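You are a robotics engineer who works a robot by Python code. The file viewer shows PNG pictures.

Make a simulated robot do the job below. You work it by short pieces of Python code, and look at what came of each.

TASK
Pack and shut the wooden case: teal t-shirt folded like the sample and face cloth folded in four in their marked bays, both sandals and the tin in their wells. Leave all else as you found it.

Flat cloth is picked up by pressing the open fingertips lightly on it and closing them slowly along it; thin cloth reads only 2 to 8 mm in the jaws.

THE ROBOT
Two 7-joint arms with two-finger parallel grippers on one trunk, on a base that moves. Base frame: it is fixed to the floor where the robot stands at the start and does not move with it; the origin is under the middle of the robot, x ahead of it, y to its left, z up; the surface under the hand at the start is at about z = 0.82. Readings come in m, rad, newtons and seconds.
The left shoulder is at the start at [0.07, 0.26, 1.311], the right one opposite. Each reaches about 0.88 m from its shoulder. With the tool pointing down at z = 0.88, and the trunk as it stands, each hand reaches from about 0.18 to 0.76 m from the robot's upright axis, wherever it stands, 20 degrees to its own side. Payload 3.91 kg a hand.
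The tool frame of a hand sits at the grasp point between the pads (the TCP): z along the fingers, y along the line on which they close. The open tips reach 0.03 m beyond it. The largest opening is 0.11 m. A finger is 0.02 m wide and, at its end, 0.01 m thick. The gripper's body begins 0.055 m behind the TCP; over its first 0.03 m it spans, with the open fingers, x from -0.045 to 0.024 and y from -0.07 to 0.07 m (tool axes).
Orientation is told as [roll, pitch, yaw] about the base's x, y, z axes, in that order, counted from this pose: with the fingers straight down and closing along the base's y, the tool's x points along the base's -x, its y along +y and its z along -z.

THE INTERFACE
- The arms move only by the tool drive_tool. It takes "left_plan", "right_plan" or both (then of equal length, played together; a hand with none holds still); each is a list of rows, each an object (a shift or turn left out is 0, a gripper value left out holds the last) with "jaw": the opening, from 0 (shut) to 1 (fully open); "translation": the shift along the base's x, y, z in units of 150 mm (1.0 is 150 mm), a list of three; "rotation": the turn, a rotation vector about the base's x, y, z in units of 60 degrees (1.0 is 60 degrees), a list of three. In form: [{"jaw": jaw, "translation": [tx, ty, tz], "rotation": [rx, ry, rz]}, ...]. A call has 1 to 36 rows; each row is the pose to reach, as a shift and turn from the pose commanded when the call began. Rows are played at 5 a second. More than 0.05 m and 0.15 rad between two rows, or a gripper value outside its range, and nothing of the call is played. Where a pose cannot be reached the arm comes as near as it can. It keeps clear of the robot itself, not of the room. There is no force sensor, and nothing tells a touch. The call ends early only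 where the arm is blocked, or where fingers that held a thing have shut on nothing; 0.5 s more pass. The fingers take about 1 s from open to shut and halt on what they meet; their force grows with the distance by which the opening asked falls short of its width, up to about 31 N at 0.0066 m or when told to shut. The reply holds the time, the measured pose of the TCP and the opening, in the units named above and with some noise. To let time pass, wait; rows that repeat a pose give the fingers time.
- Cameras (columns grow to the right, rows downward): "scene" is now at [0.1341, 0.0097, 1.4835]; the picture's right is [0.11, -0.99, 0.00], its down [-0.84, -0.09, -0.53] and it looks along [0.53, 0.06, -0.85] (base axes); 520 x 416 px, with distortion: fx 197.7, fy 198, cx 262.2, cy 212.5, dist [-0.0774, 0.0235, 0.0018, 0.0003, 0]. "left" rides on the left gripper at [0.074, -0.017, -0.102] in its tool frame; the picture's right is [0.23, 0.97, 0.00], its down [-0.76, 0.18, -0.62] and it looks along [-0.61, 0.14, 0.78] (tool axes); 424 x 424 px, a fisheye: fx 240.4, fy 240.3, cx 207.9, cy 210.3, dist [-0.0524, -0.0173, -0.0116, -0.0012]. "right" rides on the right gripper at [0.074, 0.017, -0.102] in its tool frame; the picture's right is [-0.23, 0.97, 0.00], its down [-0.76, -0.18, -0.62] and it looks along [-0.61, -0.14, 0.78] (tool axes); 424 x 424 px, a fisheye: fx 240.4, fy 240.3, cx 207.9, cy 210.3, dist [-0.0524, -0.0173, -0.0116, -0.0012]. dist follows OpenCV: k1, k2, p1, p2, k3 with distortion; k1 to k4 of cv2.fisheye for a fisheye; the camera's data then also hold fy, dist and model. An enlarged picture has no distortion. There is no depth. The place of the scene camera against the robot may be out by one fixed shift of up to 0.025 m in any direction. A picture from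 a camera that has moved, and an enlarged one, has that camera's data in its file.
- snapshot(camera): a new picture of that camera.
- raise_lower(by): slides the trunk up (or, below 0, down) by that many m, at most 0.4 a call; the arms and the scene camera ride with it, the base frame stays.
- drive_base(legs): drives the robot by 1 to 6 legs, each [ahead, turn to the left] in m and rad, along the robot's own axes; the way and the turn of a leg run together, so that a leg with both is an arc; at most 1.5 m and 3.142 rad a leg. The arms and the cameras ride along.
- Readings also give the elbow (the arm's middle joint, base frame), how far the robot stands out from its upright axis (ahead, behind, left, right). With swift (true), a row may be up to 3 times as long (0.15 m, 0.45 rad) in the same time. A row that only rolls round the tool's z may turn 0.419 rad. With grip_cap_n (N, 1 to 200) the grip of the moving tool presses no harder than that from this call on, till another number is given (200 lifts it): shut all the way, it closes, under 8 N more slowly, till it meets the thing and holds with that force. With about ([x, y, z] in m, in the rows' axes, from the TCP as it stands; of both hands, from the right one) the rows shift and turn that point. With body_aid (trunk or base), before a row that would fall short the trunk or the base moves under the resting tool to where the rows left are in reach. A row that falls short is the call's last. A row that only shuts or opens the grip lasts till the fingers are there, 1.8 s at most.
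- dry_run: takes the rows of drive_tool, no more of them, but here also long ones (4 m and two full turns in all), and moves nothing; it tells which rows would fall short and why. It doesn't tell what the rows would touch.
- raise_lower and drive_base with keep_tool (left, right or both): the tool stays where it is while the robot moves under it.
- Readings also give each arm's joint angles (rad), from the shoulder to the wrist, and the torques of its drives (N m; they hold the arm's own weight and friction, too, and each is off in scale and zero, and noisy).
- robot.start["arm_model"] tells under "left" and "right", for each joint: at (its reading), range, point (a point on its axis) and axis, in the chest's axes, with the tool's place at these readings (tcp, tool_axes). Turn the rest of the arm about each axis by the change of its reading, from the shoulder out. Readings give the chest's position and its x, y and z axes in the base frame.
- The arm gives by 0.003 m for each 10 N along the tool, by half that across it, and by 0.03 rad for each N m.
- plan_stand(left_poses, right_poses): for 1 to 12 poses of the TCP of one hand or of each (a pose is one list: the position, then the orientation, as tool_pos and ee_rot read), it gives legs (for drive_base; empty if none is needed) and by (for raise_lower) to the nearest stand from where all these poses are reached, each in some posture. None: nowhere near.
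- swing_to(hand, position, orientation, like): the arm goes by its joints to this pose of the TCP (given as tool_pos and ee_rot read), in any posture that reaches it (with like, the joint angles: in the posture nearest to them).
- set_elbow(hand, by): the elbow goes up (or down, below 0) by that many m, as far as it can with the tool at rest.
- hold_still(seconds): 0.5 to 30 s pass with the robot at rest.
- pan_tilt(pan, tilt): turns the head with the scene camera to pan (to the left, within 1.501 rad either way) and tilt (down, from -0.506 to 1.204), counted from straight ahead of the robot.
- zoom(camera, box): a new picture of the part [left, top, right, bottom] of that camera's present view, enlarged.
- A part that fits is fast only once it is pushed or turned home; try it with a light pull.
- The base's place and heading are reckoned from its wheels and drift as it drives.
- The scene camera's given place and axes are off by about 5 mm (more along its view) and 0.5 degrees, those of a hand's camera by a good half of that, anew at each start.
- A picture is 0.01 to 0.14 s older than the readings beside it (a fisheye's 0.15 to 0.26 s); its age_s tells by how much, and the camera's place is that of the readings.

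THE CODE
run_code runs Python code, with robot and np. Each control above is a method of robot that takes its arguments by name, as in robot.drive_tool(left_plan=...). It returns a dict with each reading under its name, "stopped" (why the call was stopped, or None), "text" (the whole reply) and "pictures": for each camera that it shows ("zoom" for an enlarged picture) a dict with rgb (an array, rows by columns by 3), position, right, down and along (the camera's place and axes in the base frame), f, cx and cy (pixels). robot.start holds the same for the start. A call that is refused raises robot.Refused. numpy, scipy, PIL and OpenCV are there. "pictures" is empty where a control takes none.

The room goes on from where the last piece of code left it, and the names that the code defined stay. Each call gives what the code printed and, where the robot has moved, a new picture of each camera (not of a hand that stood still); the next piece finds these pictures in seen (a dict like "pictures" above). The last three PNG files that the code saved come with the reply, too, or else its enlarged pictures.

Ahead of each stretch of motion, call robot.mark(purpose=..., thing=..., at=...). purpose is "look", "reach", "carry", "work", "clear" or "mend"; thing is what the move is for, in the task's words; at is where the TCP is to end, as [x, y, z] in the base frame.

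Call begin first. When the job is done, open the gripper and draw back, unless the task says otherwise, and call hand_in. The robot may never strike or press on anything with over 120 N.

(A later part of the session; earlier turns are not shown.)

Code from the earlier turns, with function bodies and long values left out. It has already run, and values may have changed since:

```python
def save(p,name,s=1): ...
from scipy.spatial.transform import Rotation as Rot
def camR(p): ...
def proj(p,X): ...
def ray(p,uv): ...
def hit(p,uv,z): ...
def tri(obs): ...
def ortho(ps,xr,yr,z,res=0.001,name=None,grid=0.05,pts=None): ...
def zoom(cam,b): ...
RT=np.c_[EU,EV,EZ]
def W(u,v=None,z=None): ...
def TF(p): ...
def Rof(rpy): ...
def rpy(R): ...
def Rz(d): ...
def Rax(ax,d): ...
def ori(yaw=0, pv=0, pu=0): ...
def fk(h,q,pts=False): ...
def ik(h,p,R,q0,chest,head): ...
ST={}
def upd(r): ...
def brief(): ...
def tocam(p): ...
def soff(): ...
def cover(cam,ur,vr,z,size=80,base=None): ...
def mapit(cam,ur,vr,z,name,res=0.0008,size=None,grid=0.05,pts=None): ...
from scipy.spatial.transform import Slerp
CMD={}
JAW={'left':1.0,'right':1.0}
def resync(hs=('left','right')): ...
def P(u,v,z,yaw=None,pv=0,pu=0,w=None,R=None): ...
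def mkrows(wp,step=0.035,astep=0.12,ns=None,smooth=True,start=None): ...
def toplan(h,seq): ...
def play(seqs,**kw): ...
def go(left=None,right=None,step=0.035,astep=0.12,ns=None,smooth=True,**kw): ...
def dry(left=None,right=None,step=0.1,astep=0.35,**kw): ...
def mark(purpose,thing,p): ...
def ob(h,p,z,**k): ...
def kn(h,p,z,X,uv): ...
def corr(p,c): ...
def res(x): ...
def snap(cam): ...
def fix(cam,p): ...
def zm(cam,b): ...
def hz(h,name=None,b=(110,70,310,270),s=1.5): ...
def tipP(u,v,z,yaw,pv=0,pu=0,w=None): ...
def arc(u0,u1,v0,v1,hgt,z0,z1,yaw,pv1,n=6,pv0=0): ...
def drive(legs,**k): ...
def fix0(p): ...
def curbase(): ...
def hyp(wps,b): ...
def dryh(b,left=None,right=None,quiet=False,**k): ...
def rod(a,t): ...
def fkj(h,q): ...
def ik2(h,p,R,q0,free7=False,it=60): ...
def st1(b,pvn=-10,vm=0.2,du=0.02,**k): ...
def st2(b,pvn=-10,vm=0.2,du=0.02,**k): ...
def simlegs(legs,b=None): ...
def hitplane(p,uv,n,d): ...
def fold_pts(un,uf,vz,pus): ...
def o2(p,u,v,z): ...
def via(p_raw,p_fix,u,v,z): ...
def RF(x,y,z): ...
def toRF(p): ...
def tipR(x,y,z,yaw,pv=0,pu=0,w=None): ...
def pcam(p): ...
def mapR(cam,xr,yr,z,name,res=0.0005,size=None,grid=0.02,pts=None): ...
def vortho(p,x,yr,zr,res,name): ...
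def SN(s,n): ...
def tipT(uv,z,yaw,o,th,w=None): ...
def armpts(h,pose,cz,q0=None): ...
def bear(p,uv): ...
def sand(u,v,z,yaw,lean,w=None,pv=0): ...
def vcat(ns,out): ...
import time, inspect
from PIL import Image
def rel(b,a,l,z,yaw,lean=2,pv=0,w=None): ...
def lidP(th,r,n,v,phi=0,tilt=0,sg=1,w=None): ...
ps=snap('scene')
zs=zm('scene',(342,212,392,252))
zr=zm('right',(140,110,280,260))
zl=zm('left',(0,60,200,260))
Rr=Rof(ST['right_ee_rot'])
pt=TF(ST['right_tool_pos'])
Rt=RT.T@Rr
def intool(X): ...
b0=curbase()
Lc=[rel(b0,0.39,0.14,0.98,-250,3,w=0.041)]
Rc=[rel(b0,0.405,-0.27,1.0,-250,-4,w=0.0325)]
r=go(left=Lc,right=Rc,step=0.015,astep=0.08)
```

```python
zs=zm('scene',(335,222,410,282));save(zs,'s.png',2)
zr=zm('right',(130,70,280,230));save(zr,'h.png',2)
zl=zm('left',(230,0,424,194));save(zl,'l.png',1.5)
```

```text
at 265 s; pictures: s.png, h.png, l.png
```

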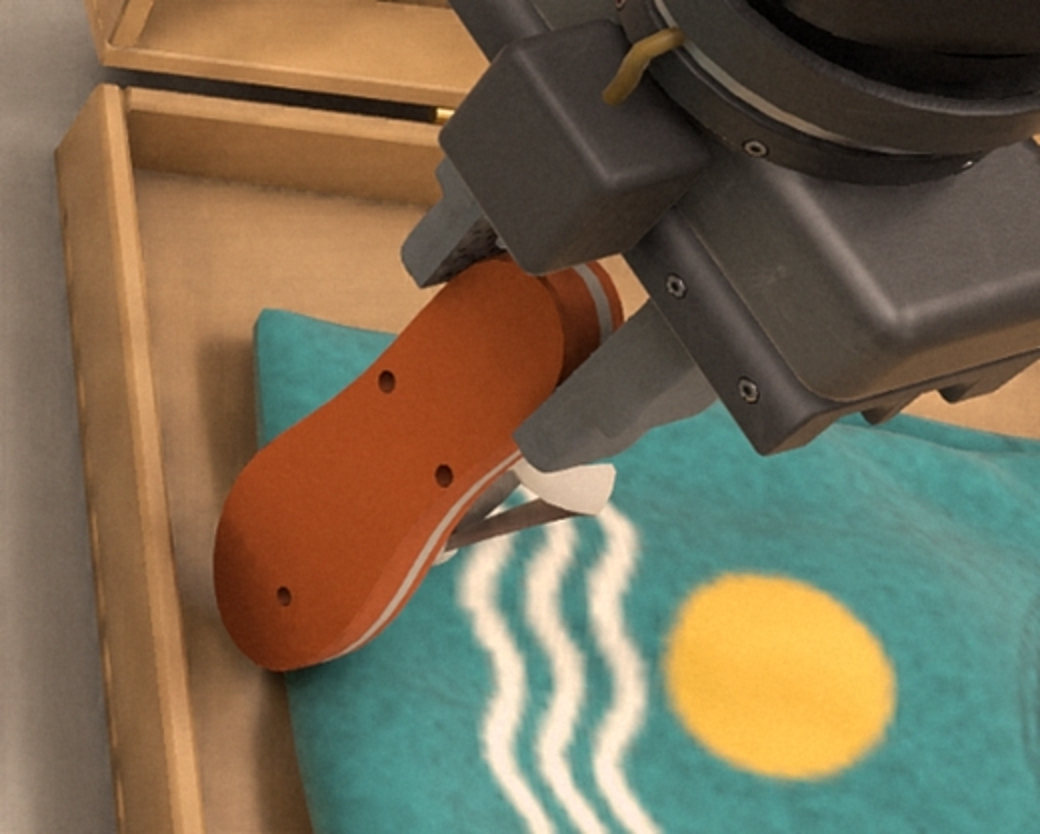

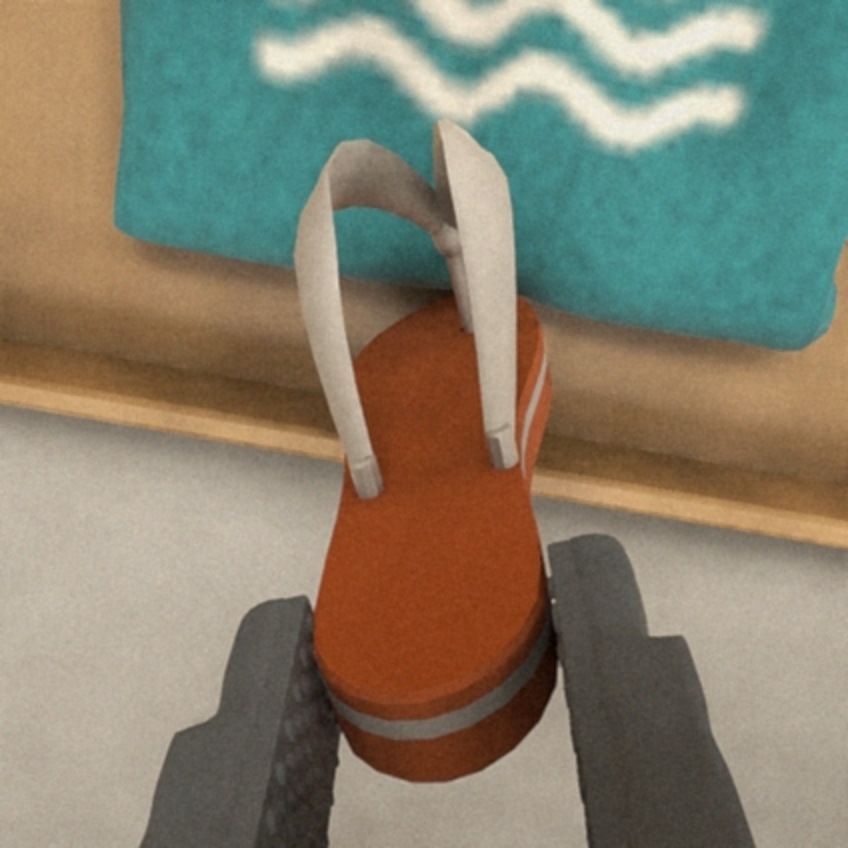

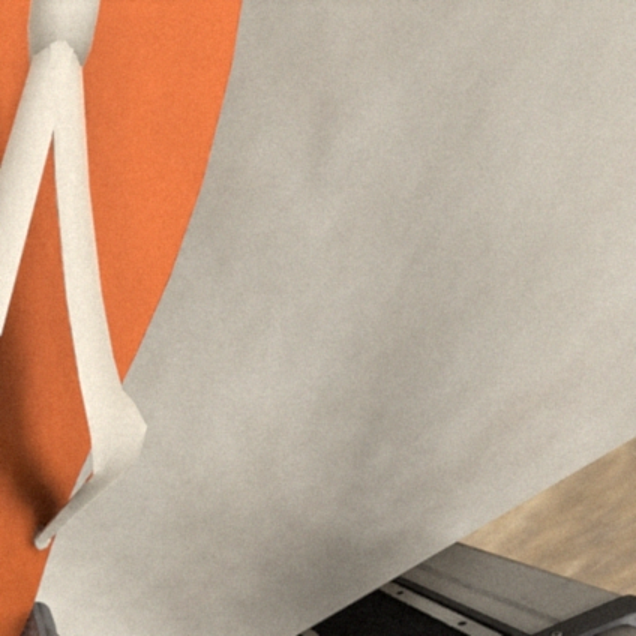

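```python
Rr=Rof(ST['right_ee_rot']);pt=TF(ST['right_tool_pos']);Rt=RT.T@Rr
for nm,a,b in (('heel',(604,305),(415,728)),('toepost knob',(438,558),(450,238)),('strap bend',(612,470),(447,122)),('tipR',(513,437),(556,600))):
    X,e=tri([(zs,np.array(a)/2),(zr,np.array(b)/2)]);print(nm,X,np.round(e,4),intool(X))
for x in (-0.01,0,0.01):
    n=Rt[:,0];
    for a in ((386,381),(443,475),(283,596),(235,650),(548,285)):
        d=ray(zs,np.array(a)/2)[0];o=np.array(zs['position']);t=((pt+x*n-o)@n)/(d@n);X=o+t*d;print(x,a,X,intool(X))
```

```text
heel [0.6531 0.1438 1.033 ] [0.0023 0.0023] [ 0.0081  0.0011 -0.0023]
toepost knob [0.6572 0.1129 0.8879] [0.0002 0.0002] [0.0278 0.0086 0.1447]
strap bend [0.6627 0.0905 0.9342] [0.0016 0.0016] [0.0538 0.012  0.1002]
tipR [0.6368 0.1451 0.9943] [0.0018 0.0018] [-0.002   0.0156  0.0359]
-0.01 (386, 381) [0.6584 0.161  0.9748] [-0.01   -0.0104  0.0548]
-0.01 (443, 475) [0.637  0.1523 0.9749] [-0.01    0.0127  0.0548]
-0.01 (283, 596) [0.6458 0.1484 0.8781] [-0.01    0.0058  0.1518]
-0.01 (235, 650) [0.6462 0.1454 0.838 ] [-0.01    0.0064  0.192 ]
-0.01 (548, 285) [0.6457 0.1615 1.0468] [-0.01    0.0013 -0.0174]
0 (386, 381) [0.6675 0.1525 0.9578] [-0.     -0.0157  0.0726]
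0 (443, 475) [0.6454 0.1436 0.9579] [-0.      0.0081  0.0725]
0 (283, 596) [0.6545 0.1395 0.858 ] [-0.      0.001   0.1727]
0 (235, 650) [0.655  0.1365 0.8166] [-0.      0.0017  0.2142]
0 (548, 285) [0.6544 0.153  1.0321] [-0.     -0.0036 -0.0019]
0.01 (386, 381) [0.6766 0.1441 0.9408] [ 0.01   -0.021   0.0903]
0.01 (443, 475) [0.6538 0.1349 0.9409] [0.01   0.0036 0.0903]
0.01 (283, 596) [0.6632 0.1307 0.8378] [ 0.01   -0.0038  0.1936]
0.01 (235, 650) [0.6637 0.1275 0.7952] [ 0.01   -0.0031  0.2363]
0.01 (548, 285) [0.6631 0.1446 1.0174] [ 0.01   -0.0085  0.0135]
at 265 s; pictures: none, as the robot has not moved
```

```python
tiles=mapit('scene',(0.39,0.83),(-0.40,-0.05),0.837,'o1.png',0.0005,size=70,grid=0.02)
ps=snap('scene')
print(proj(ps,[[0.48,-0.34,0.837],[0.58,-0.34,0.837]]))
```

```text
[[532.6174 350.4058]
 [506.401  309.7004]]
at 265 s; pictures: o1.png
```

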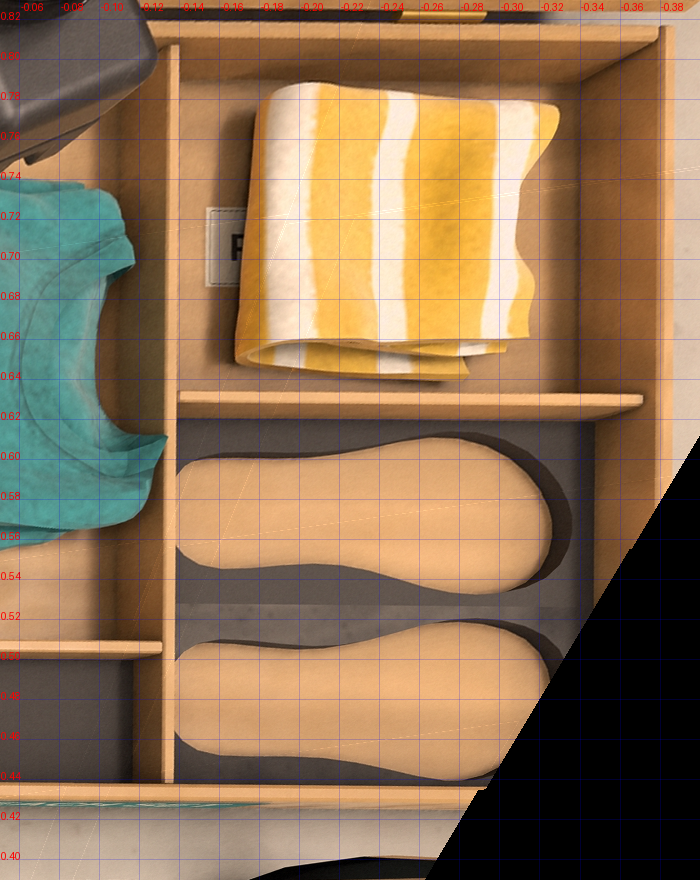

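```python
mark('mend','sandal',CMD['right'][0]+np.array([0,0,0.06]))
go(right=[(CMD['right'][0].copy(),CMD['right'][1],0.0)],ns=[1],grip_cap_n=14);print(ST['right_width'])
p=CMD['right'][0].copy()
go(right=[(p+np.array([0,0,0.025]),None,None),(p+np.array([-0.01,-0.02,0.06]),None,None)],step=0.012);print(ST['right_width'])
zs=zm('scene',(335,195,435,275));save(zs,'s.png',2)
zr=zm('right',(130,70,280,230));save(zr,'h.png',2)
```

```text
right err mm [0.3 0.7 1.8] deg [-0.16  0.06 -0.11]
0.0256
STOPPED stopped in row 5 (right hand): the held thing left the tool; the commanded pose is now the measured one
time: 267.3
left_tool_pos: [0.7099, 0.4399, 1.0099]
left_ee_rot: [0.002, -0.054, 1.782]
left_width: 0.0429
left_joint angles: [1.888, 0.211, -2.169, 2.208, -1.007, -0.007, -0.902]
left_joint torques: [19.52, 1.7, 5.54, 0.62, 0.01, 0.02, 0.11]
left_elbow: [0.775, 0.608, 1.41]
right_tool_pos: [0.6655, 0.0323, 1.0656]
right_ee_rot: [-0.002, 0.07, 1.78]
right_width: 0.0034
right_joint angles: [1.976, 0.654, -2.079, 2.342, -1.237, 0.035, 1.269]
right_joint torques: [23.63, -4.12, 7.39, -1.61, -0.13, -0.06, 0.08]
right_elbow: [0.603, -0.159, 1.421]
right joints allow a turn about the tool's z of: [1.745, -4.189]
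trunk travel left (down, up): [-0.82, 0.12]
robot x, y, heading: [0.3029, 0.356, -0.139]
stands out: [0.5, 0.28, 0.39, 0.55]
chest position: [0.3038, 0.3561, 1.3096]
chest axes: [[0.9905, -0.1372, 0.0], [0.1372, 0.9905, 0.0], [0.0, 0.0, 1.0]]
head pan, tilt: [0.099, 0.948]
stopped in row 5 (right hand): the held thing left the tool; the commanded pose is now the measured one
right err mm [0. 0. 0.] deg [-0. -0.  0.]
0.0034
at 267 s; pictures: scene, right, s.png, h.png
```

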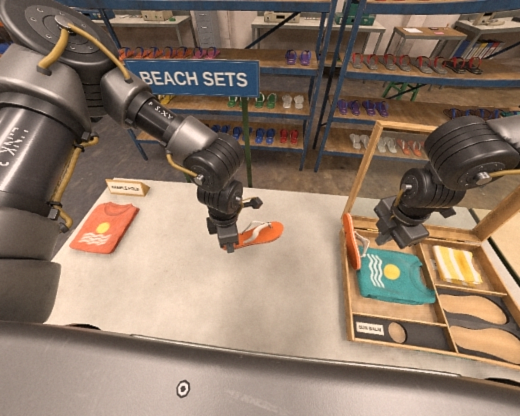

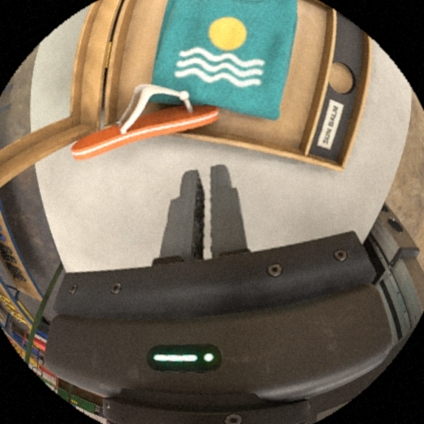

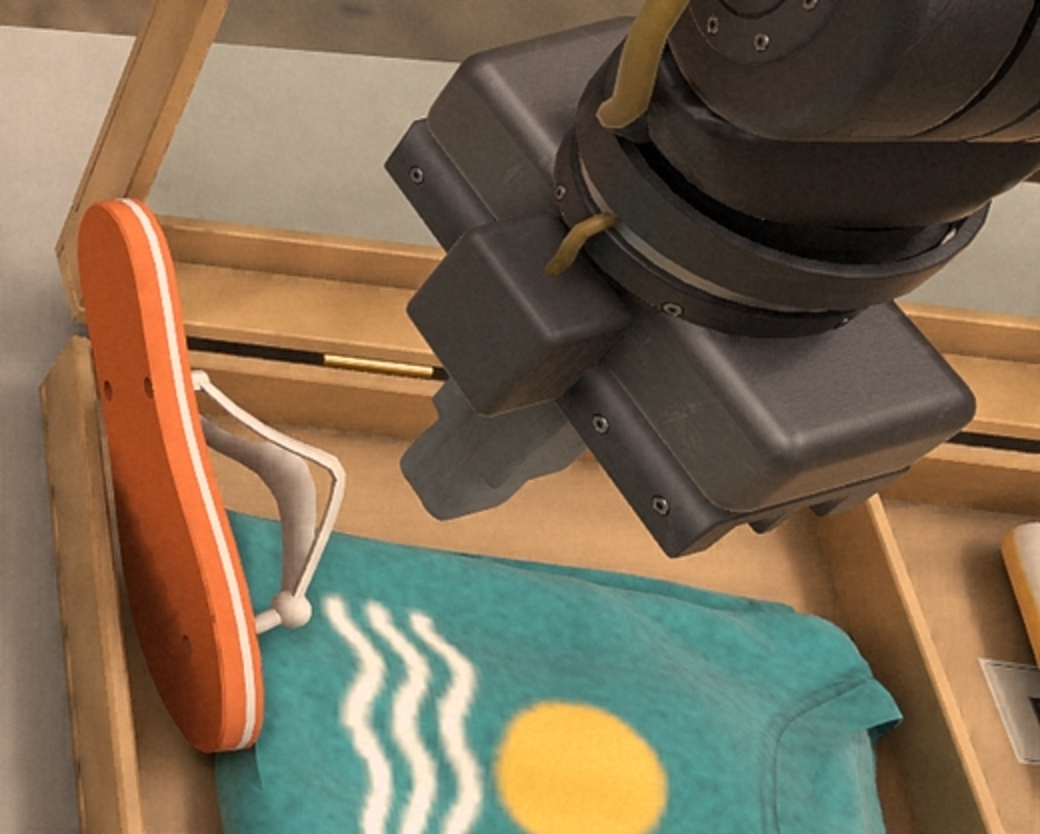

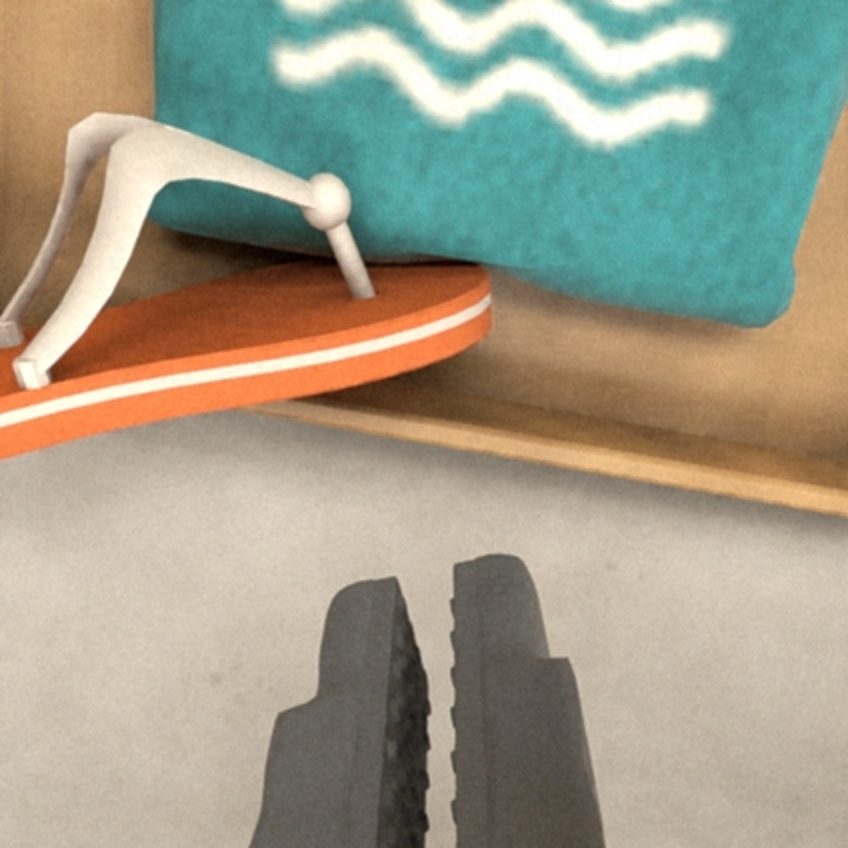

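```python
time.sleep(1.0)
zs=zm('scene',(305,190,435,310));save(zs,'s.png',2)
pr=snap('right');save(pr,'h.png',2)
```

```text
at 267 s; pictures: s.png, h.png
```

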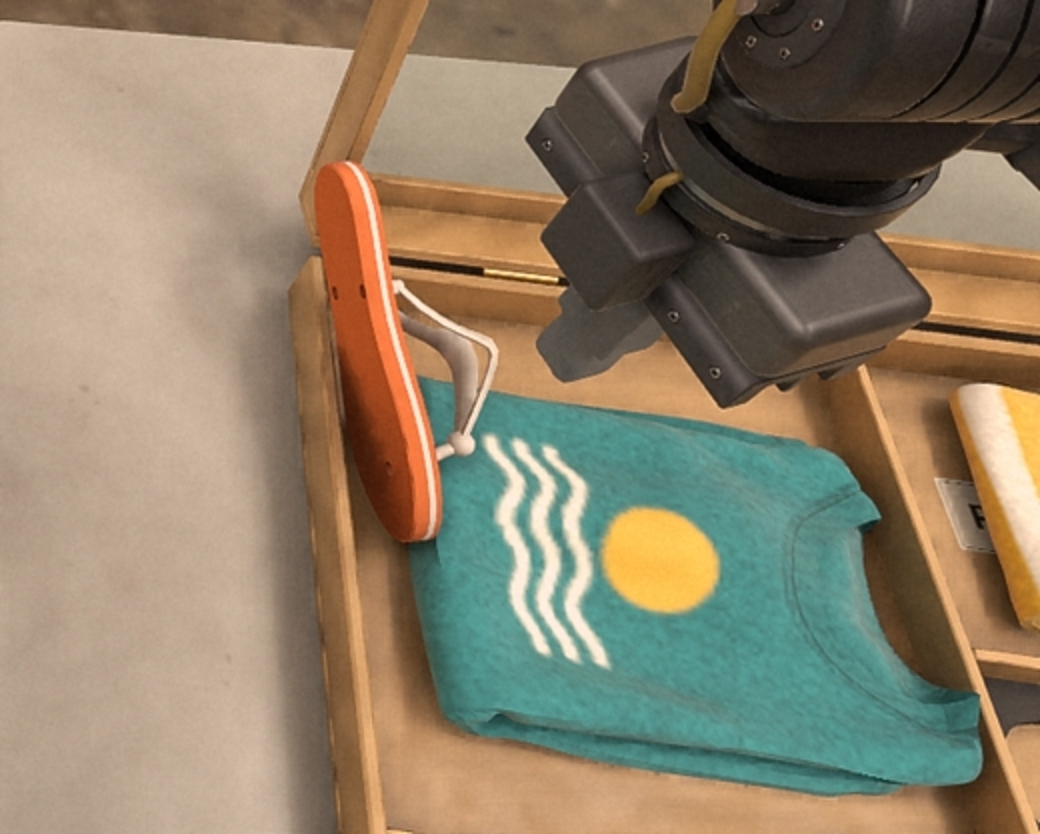

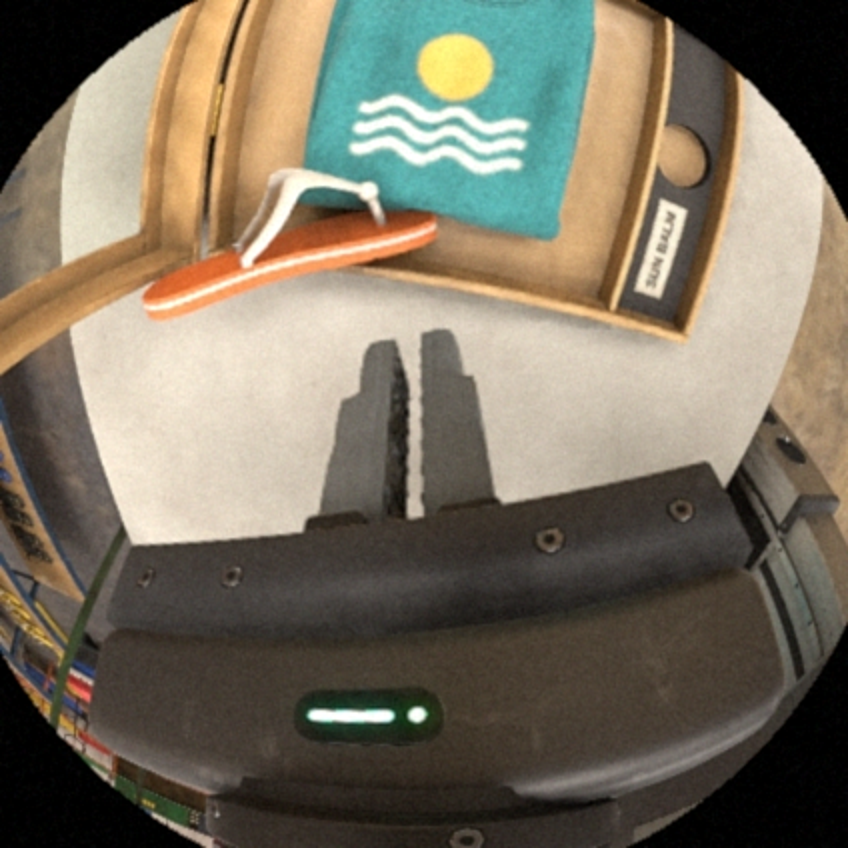

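```python
upd(robot.hold_still(seconds=1.0))
zs=zm('scene',(305,190,435,310));save(zs,'s.png',2)
pr=snap('right');save(pr,'h.png',2)
print(ST['left_width'],ST['right_width'])
```

```text
0.0429 0.0
at 268 s; pictures: scene, s.png, h.png
```

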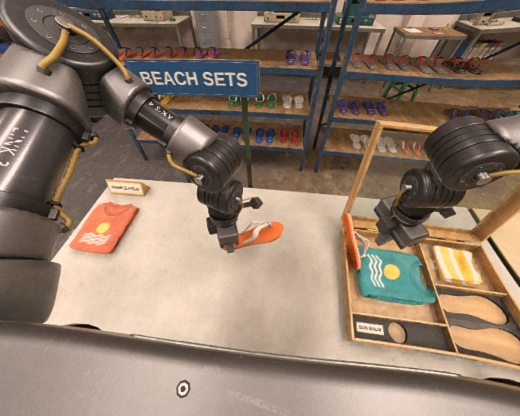

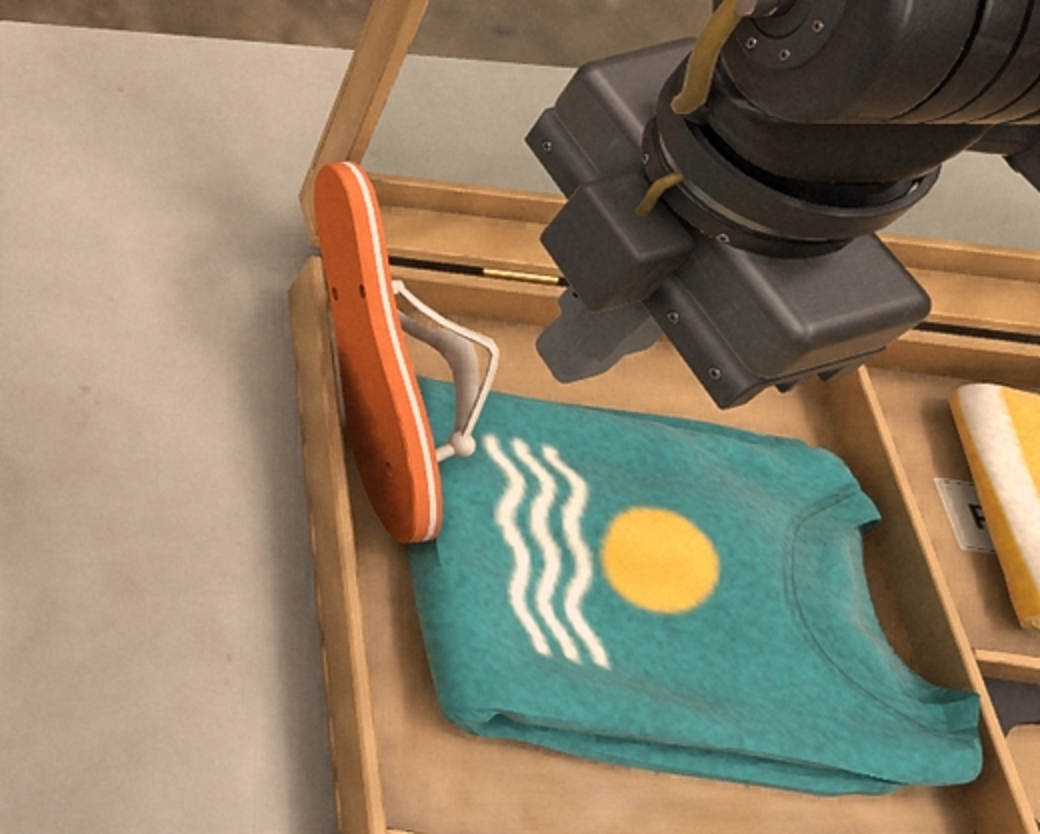

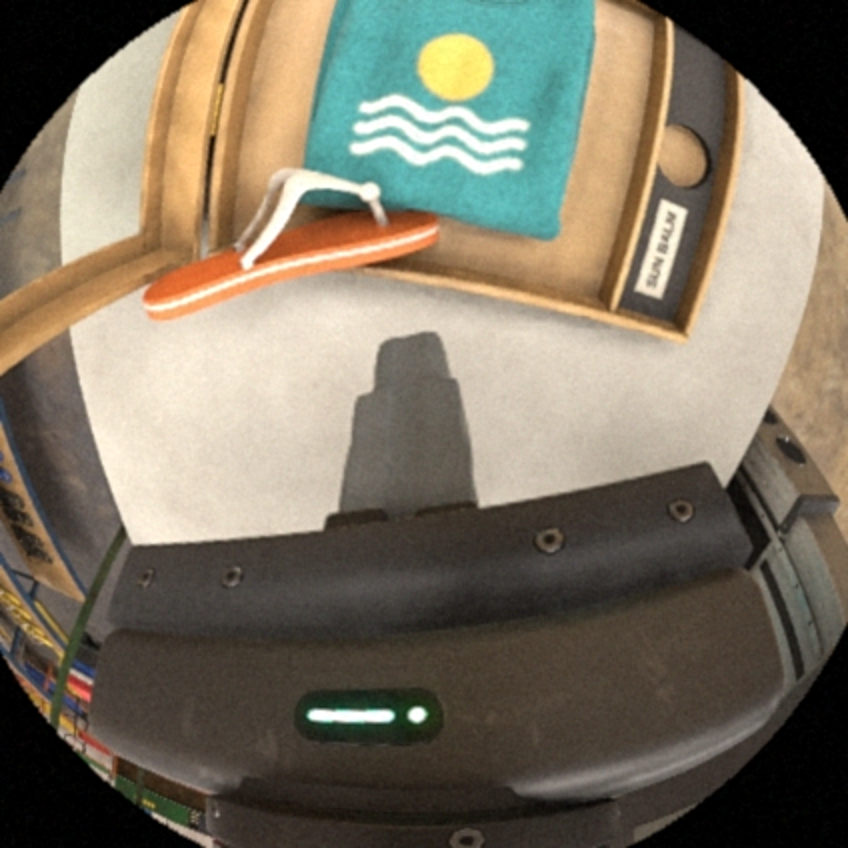

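```python
zs=zm('scene',(320,205,400,277));save(zs,'s.png',2)
zr=zm('right',(60,45,230,215));save(zr,'h.png',2)
print(zs['rgb'].shape,zr['rgb'].shape)
```

```text
(417, 520, 3) (424, 424, 3)
at 268 s; pictures: s.png, h.png
```

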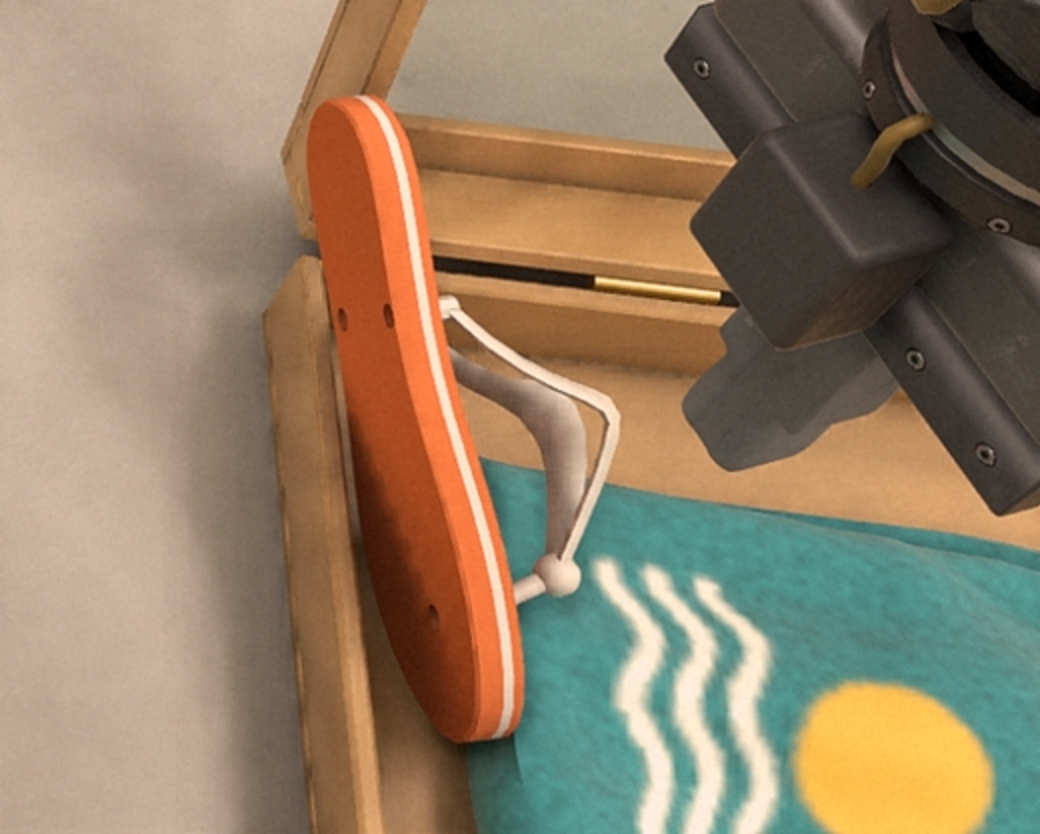

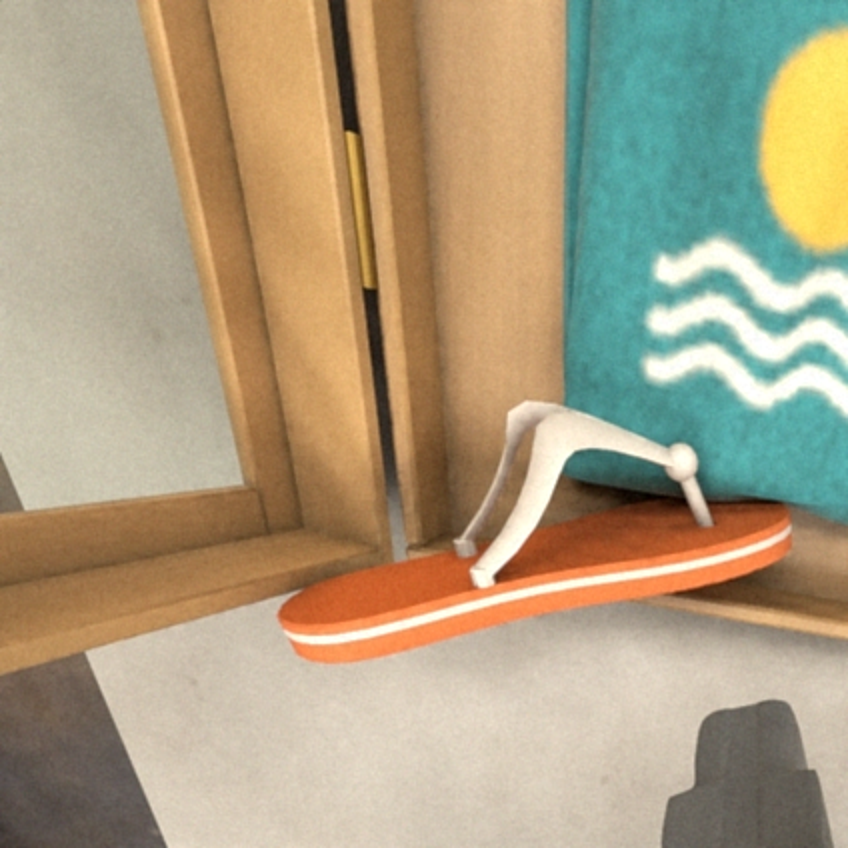

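```python
for nm,a,b in (('knob',(558,574),(681,461)),('anchor up',(449,303),(482,573)),('bend',(612,412),(545,425))):
    X,e=tri([(zs,np.array(a)/2),(zr,np.array(b)/2)]);print(nm,X,np.round(e,4))
cs=np.array([(365,99),(385,118),(398,150),(412,230),(432,340),(460,450),(492,560),(507,660),(503,725)])/2
cr=np.array([(283,630),(310,640),(350,635),(400,623),(500,598),(600,580),(700,563),(760,546),(790,530)])/2
t=np.linspace(0,8,400);crd=np.c_[np.interp(t,range(9),cr[:,0]),np.interp(t,range(9),cr[:,1])]
S=[]
for a in cs:
    res=[tri([(zs,a),(zr,b)]) for b in crd];i=np.argmin([r[1][0] for r in res]);print(a*2,crd[i]*2,res[i][0],round(res[i][1][0],4));S.append(res[i][0])
# case corner / wall
for nm,a,b in (('rear-left corner',(305,258),(408,558)),('hinge L',(596,283),(369,288)),('hinge R',(720,298),(351,132))):
    X,e=tri([(zs,np.array(a)/2),(zr,np.array(b)/2)]);print(nm,X,np.round(e,4))
```

```text
knob [0.6877 0.1144 0.8803] [0.0015 0.0015]
anchor up [0.7495 0.1545 0.9239] [0.0027 0.0027]
bend [0.7282 0.1063 0.9121] [0.0002 0.0002]
[365.  99.] [283. 630.] [0.811  0.1789 0.9409] 0.0019
[385. 118.] [292.203  633.4085] [0.802  0.1761 0.9471] 0.0
[398. 150.] [329.3484 637.5815] [0.7887 0.1746 0.9492] 0.0
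[412. 230.] [406.7669 621.3083] [0.7678 0.1691 0.9383] 0.0001
[432. 340.] [505.0125 597.0977] [0.7397 0.1609 0.9223] 0.0
[460. 450.] [597.2431 580.4962] [0.7096 0.1529 0.9117] 0.0001
[492. 560.] [685.4637 565.4712] [0.6793 0.1446 0.9032] 0.0001
[507. 660.] [751.4286 548.4286] [0.6559 0.138  0.888 ] 0.0001
[503. 725.] [785.188  532.5664] [0.6434 0.1338 0.8702] 0.0001
rear-left corner [0.8015 0.1721 0.8625] [0.0019 0.0019]
hinge L [0.8009 0.0799 0.8694] [0.0015 0.0015]
hinge R [0.8003 0.0407 0.8701] [0.0014 0.0014]
at 268 s; pictures: none, as the robot has not moved
```

```python
from scipy.optimize import least_squares
from scipy.interpolate import CubicSpline
# sandal template: s from heel, t toward big toe, h above the bottom
ol=np.array([(0,0),(0.003,0.012),(0.012,0.021),(0.03,0.026),(0.065,0.0235),(0.10,0.028),(0.125,0.034),(0.148,0.036),(0.175,0.032),(0.19,0.021),(0.197,0.005),(0.192,-0.01),(0.175,-0.026),(0.15,-0.035),(0.13,-0.036),(0.10,-0.031),(0.065,-0.025),(0.03,-0.026),(0.012,-0.021),(0.003,-0.012),(0,0)])
dd=np.r_[0,np.cumsum(np.linalg.norm(np.diff(ol,axis=0),axis=1))];OL=CubicSpline(dd,ol,bc_type='periodic')(np.linspace(0,dd[-1],600))
def SX(x,q):  # left-foot sandal: medial side is to the right when facing the toe
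    R=Rot.from_rotvec(x[3:6]).as_matrix();q=np.atleast_2d(q);return x[:3]+(q*np.array([1,-1,1]))@R.T
def res(x):
    kn=[0.147+x[6],0.0105,0.036+x[7]];an=0.019+x[8];r=[]
    for p,uv,q in ((zs,(558,574),kn),(zr,(681,461),kn),(zs,(449,303),[0.063,0.0195,an]),(zr,(482,573),[0.063,0.0195,an]),(zr,(464,543),[0.063,-0.0195,an]),(zs,(388,315),[0.063,0.0195,0]),(zs,(342,319),[0.063,-0.0195,0]),(zs,(432,616),[0.155,0.0105,0]),(zr,(705,526),[0.153,0.0105,0.012])):
        r+=list(proj(p,SX(x,q))[0]-np.array(uv)/2)
    C=SX(x,np.c_[OL[:340],np.full(340,0.008)])
    for p,c in ((zs,cs),(zr,cr)):
        Q=proj(p,C);r+=[np.linalg.norm(Q-a,axis=1).min() for a in c]
    return np.r_[r,x[6:]*300]
es=np.array([-0.965*0.891,-0.26*0.891,-0.454]);eh=np.array([0.26,-0.965,0]);R0s=np.c_[es,np.cross(eh,es),eh]
x0=np.r_[0.809,0.187,0.937,Rot.from_matrix(R0s).as_rotvec(),0,0,0]
sol=least_squares(res,x0,x_scale=[.01]*3+[.1]*3+[.01]*3);xs=sol.x;print(xs,np.round(sol.fun,1))
Rs=Rot.from_rotvec(xs[3:6]).as_matrix();print('axes s,-t,h',Rs.T)
for q in ([0.105,0.029,0.006],[0.105,0.0,0.006],[0.14,-0.036,0.006],[0.065,-0.025,0.0],[0.1,-0.031,0]): print(q,SX(xs,q))
import cv2
ims=[]
for p in (zs,zr):
    im=cv2.resize(p['rgb'],None,fx=1.5,fy=1.5)
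    for h,c in ((0,(0,255,0)),(0.012,(0,0,255))):
        cv2.polylines(im,[np.int32(proj(p,SX(xs,np.c_[OL,np.full(600,h)]))*1.5)],True,c,1)
    ims.append(im[:625])
Image.fromarray(np.hstack(ims)).save('o1.png')
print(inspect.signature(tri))
X=tri([(zs,np.array((612,412))/2),(zr,np.array((545,425))/2)])[0];print('bend',(Rs.T@(X-xs[:3]))*[1,-1,1])
```

```text
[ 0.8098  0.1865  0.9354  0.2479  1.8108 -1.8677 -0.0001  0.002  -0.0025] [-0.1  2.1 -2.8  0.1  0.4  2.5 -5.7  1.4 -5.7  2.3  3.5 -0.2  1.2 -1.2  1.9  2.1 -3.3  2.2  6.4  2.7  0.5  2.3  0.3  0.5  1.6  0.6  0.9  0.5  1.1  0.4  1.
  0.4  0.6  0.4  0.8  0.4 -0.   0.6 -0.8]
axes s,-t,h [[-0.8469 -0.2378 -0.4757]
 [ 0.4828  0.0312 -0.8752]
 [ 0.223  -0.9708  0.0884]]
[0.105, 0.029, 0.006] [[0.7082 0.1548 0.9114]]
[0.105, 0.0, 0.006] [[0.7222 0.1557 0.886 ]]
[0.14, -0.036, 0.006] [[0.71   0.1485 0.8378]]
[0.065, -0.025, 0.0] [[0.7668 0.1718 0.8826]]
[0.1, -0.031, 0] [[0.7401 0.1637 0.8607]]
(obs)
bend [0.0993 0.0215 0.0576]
at 268 s; pictures: o1.png
```

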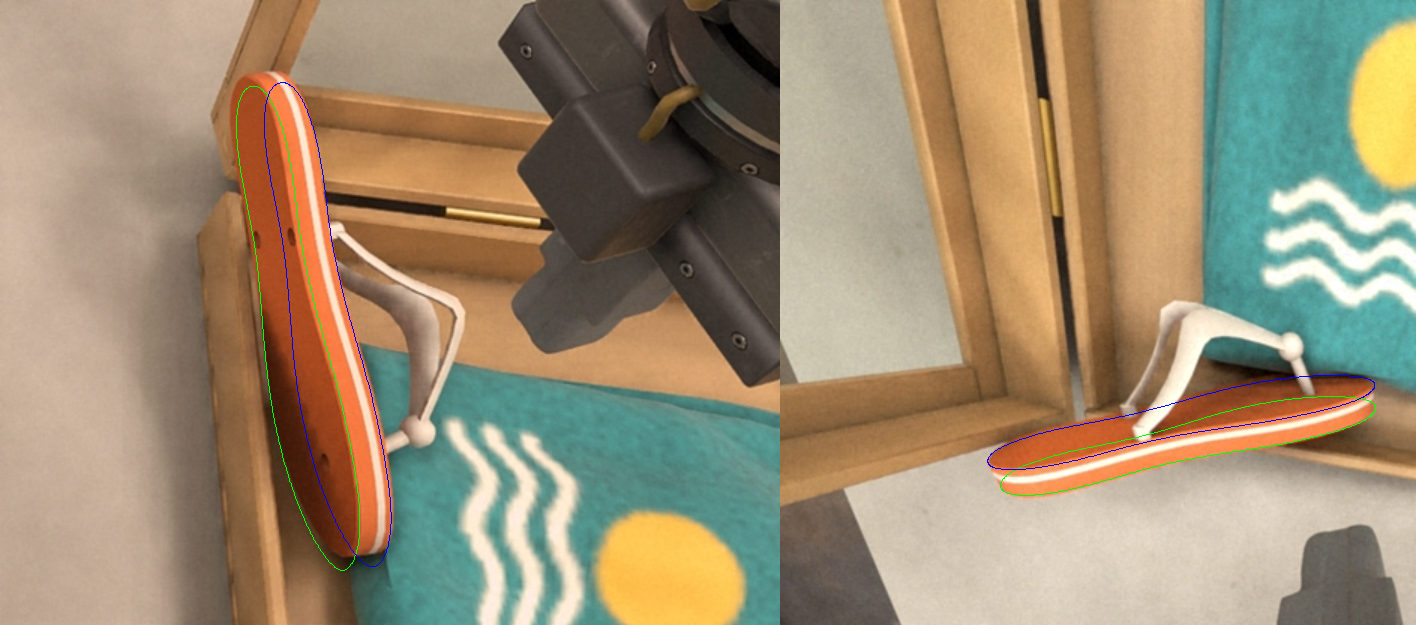

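```python
def edgeP(x,s,t,h=0.006,w=None):
    R=Rot.from_rotvec(x[3:6]).as_matrix();d=R[:,1];xx=-R[:,0];y=np.cross(d,xx)
    return (SX(x,[s,t,h])[0]-0.03*d,RT@np.c_[xx,y,d],None if w is None else w/0.11)
pre=edgeP(xs,0.108,0.058,w=0.03);g=edgeP(xs,0.108,0.005,w=0.03)
print(pre[0],np.degrees(rpy(RT.T@pre[1])))
mid=(np.array([0.655,0.15,1.02]),Slerp([0,1],Rot.from_matrix([CMD['right'][1],pre[1]]))(0.7).as_matrix(),0.03/0.11)
r=dry(right=[mid,pre,g]);print(r['text'][:300])
if 'every row' in r['text']:
    mark('mend','sandal',g)
    go(right=[mid,pre],step=0.025)
    brief()
    zr2=zm('right',(100,40,320,260));save(zr2,'h.png',2)
    zs2=zm('scene',(315,195,405,277));save(zs2,'s.png',2)
```

```text
[0.6772 0.1522 0.9616] [   5.7655   28.4031 -164.3154]
6 rows: every row is in reach
every row is in reach
right err mm [ 0.6  0.1 -0.1] deg [-0.14  0.06 -0.06]
left uvz [0.6219 0.5578 1.0097] rpy [  0.1  -3.1 112.2] w 0.0429 q [1.888, 0.211, -2.169, 2.21, -1.007, -0.007, -0.902] tq [19.15, 0.87, 5.44, 0.14, 0.02, 0.06, 0.1]
right uvz [0.6778 0.1523 0.9615] rpy [   5.9   28.3 -164.3] w 0.03 q [1.592, 0.693, -2.14, 2.372, -1.152, -0.88, -0.187] tq [23.96, 0.55, 7.16, 2.35, 0.22, -0.39, 0.07]
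base uv [0.2359 0.4036] head 2.14 chest z 1.3094 t 271.7 stopped None
at 272 s; pictures: scene, right, h.png, s.png
```

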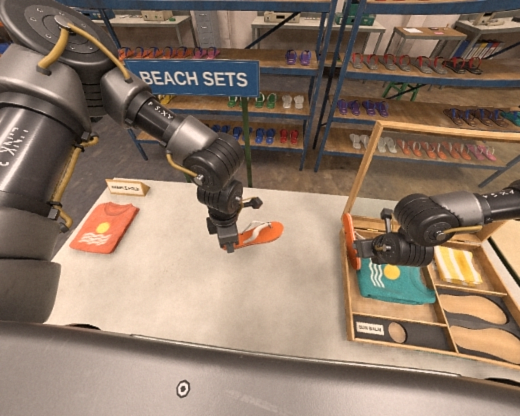

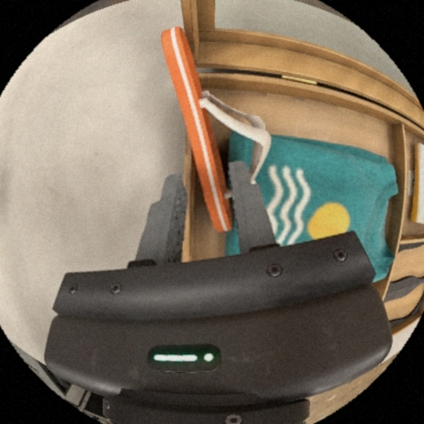

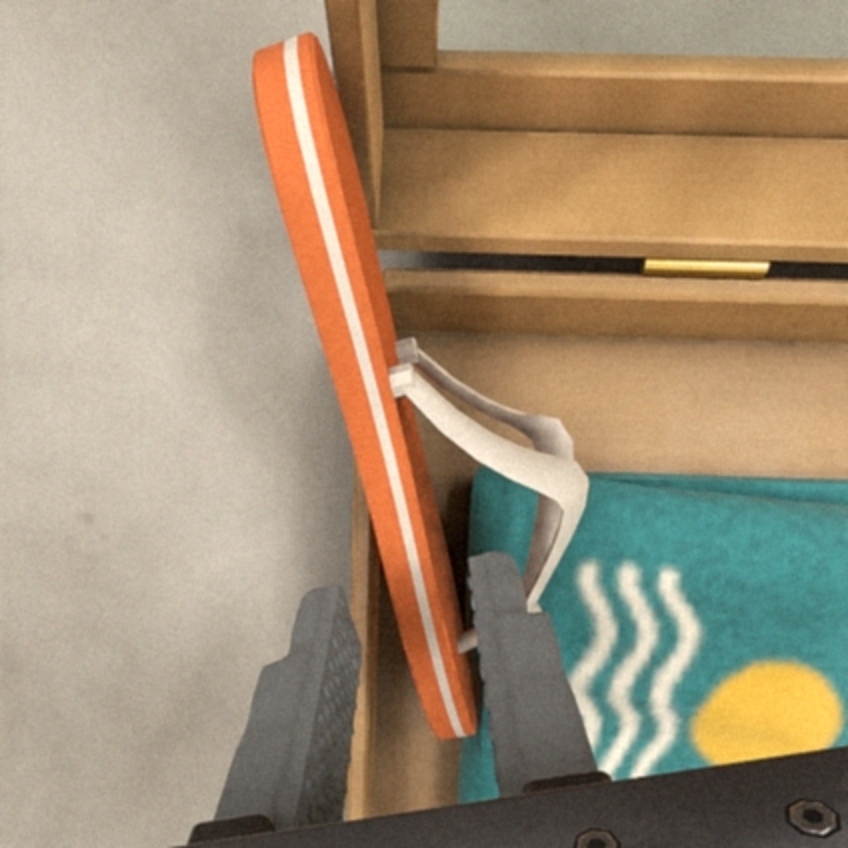

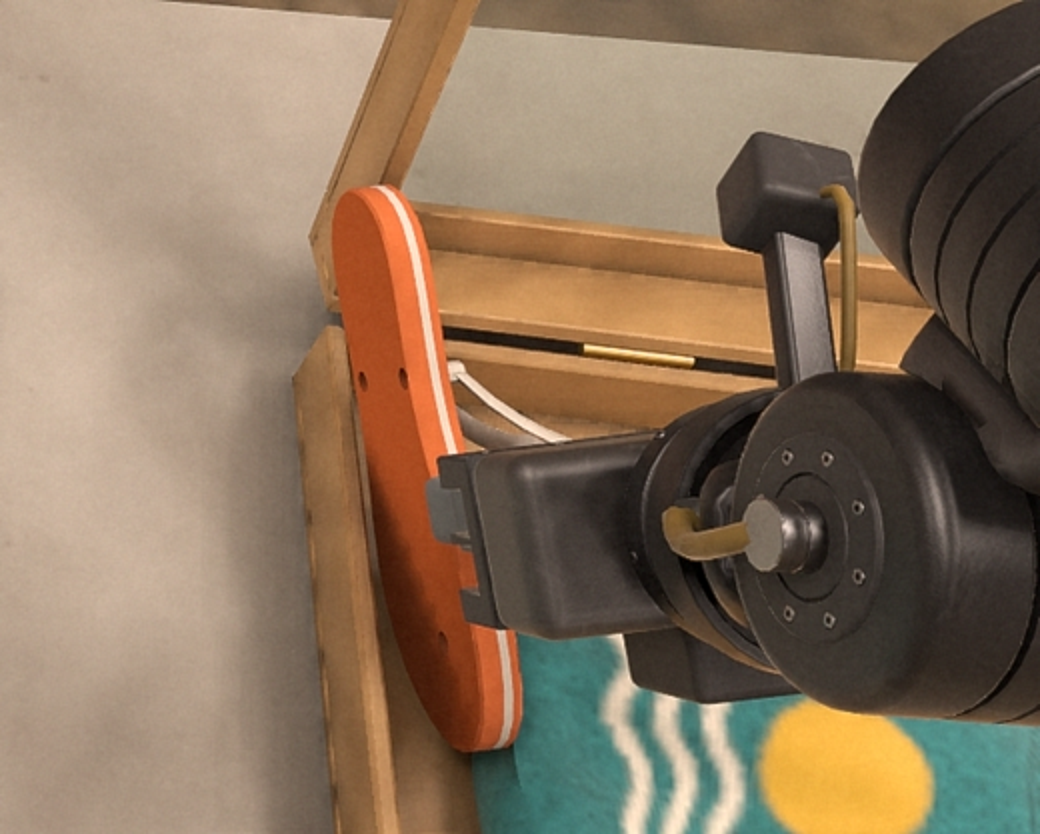

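```python
cr2=np.array([(290,42),(298,100),(324,210),(355,330),(385,450),(409,540),(433,645),(460,733)])/2
def res2(x):
    kn=[0.147+x[6],0.0105,0.036+x[7]];an=0.019+x[8];r=[]
    for p,uv,q,w in ((zs,(558,574),kn,.2),(zr,(681,461),kn,1),(zr,(482,573),[0.063,0.0195,an],1),(zr,(464,543),[0.063,-0.0195,an],1),(zr2,(409,379),[0.063,0.0195,an],1),(zr2,(414,349),[0.063,-0.0195,an],1),(zs,(388,315),[0.063,0.0195,0],.2),(zs,(342,319),[0.063,-0.0195,0],.2),(zs,(432,616),[0.155,0.0105,0],.2),(zr,(705,526),[0.153,0.0105,0.012],1)):
        r+=list(w*(proj(p,SX(x,q))[0]-np.array(uv)/2))
    C=SX(x,np.c_[OL[:340],np.full(340,0.008)])
    for p,c,w in ((zs,cs,.3),(zr,cr,1),(zr2,cr2,1)):
        Q=proj(p,C);r+=[w*np.linalg.norm(Q-a,axis=1).min() for a in c]
    return np.r_[r,x[6:]*300]
sol=least_squares(res2,xs,x_scale=[.01]*3+[.1]*3+[.01]*3);xs2=sol.x;print(xs2,np.round(sol.fun,1))
g=edgeP(xs2,0.108,0.005,w=0.03);print(g[0],edgeP(xs,0.108,0.005)[0],np.degrees(rpy(RT.T@g[1])))
im=cv2.resize(zr2['rgb'],None,fx=2,fy=2)
for h,c in ((0,(0,255,0)),(0.012,(0,0,255))):
    cv2.polylines(im,[np.int32(proj(zr2,SX(xs2,np.c_[OL,np.full(600,h)]))*2)],True,c,1)
for h0,h1 in ((0.021,0.033),(-0.009,-0.021)):
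    cv2.polylines(im,[np.int32(proj(zr2,SX(xs2,[[0.098,0.025,h0],[0.118,0.025,h0],[0.118,0.025,h1],[0.098,0.025,h1]]))*2)],True,(255,0,255),1)
Image.fromarray(im).save('o1.png')
```

```text
[ 0.8079  0.1873  0.9368  0.2504  1.7824 -1.8758  0.001   0.0014 -0.002 ] [ 0.3  1.  -0.3  0.2 -4.2  2.1 -5.2  2.   0.6 -1.1 -0.9 -2.4  0.8  0.3  0.5 -0.1  0.7  0.7 -2.2  1.5  2.2  1.1  0.4  0.6  0.1  0.   0.3  0.3  0.9  1.6  1.5
  2.9  3.6  2.1  1.4  0.7  0.8  0.5  6.   1.7  0.9  1.5  2.2  1.1  1.3  0.   0.3  0.4 -0.6]
[0.7013 0.154  0.9158] [0.7028 0.1539 0.9152] [   7.2125   28.8598 -163.4475]
at 272 s; pictures: o1.png
```

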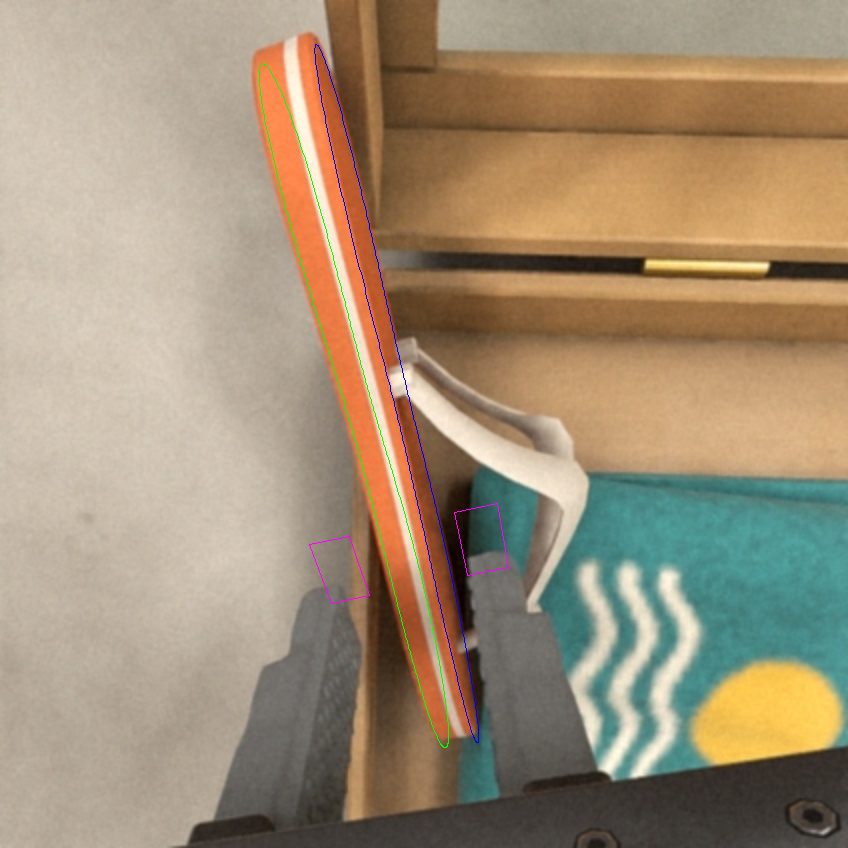

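```python
g=edgeP(xs2,0.108,0.003,w=0.03)
mark('reach','sandal',g)
go(right=[edgeP(xs2,0.108,0.035,w=0.03),g],step=0.015,ns=[2,3])
go(right=[(g[0],g[1],0.0)],ns=[1],grip_cap_n=14)
print(ST['right_width'])
zr3=zm('right',(100,40,320,260));save(zr3,'h.png',2)
zs3=zm('scene',(315,195,405,277));save(zs3,'s.png',2)
```

```text
right err mm [0.3 0.5 0.2] deg [-0.15 -0.06 -0.26]
right err mm [-0.2  0.5  0.3] deg [ 0.08  0.07 -0.01]
0.0137
at 275 s; pictures: scene, right, h.png, s.png
```

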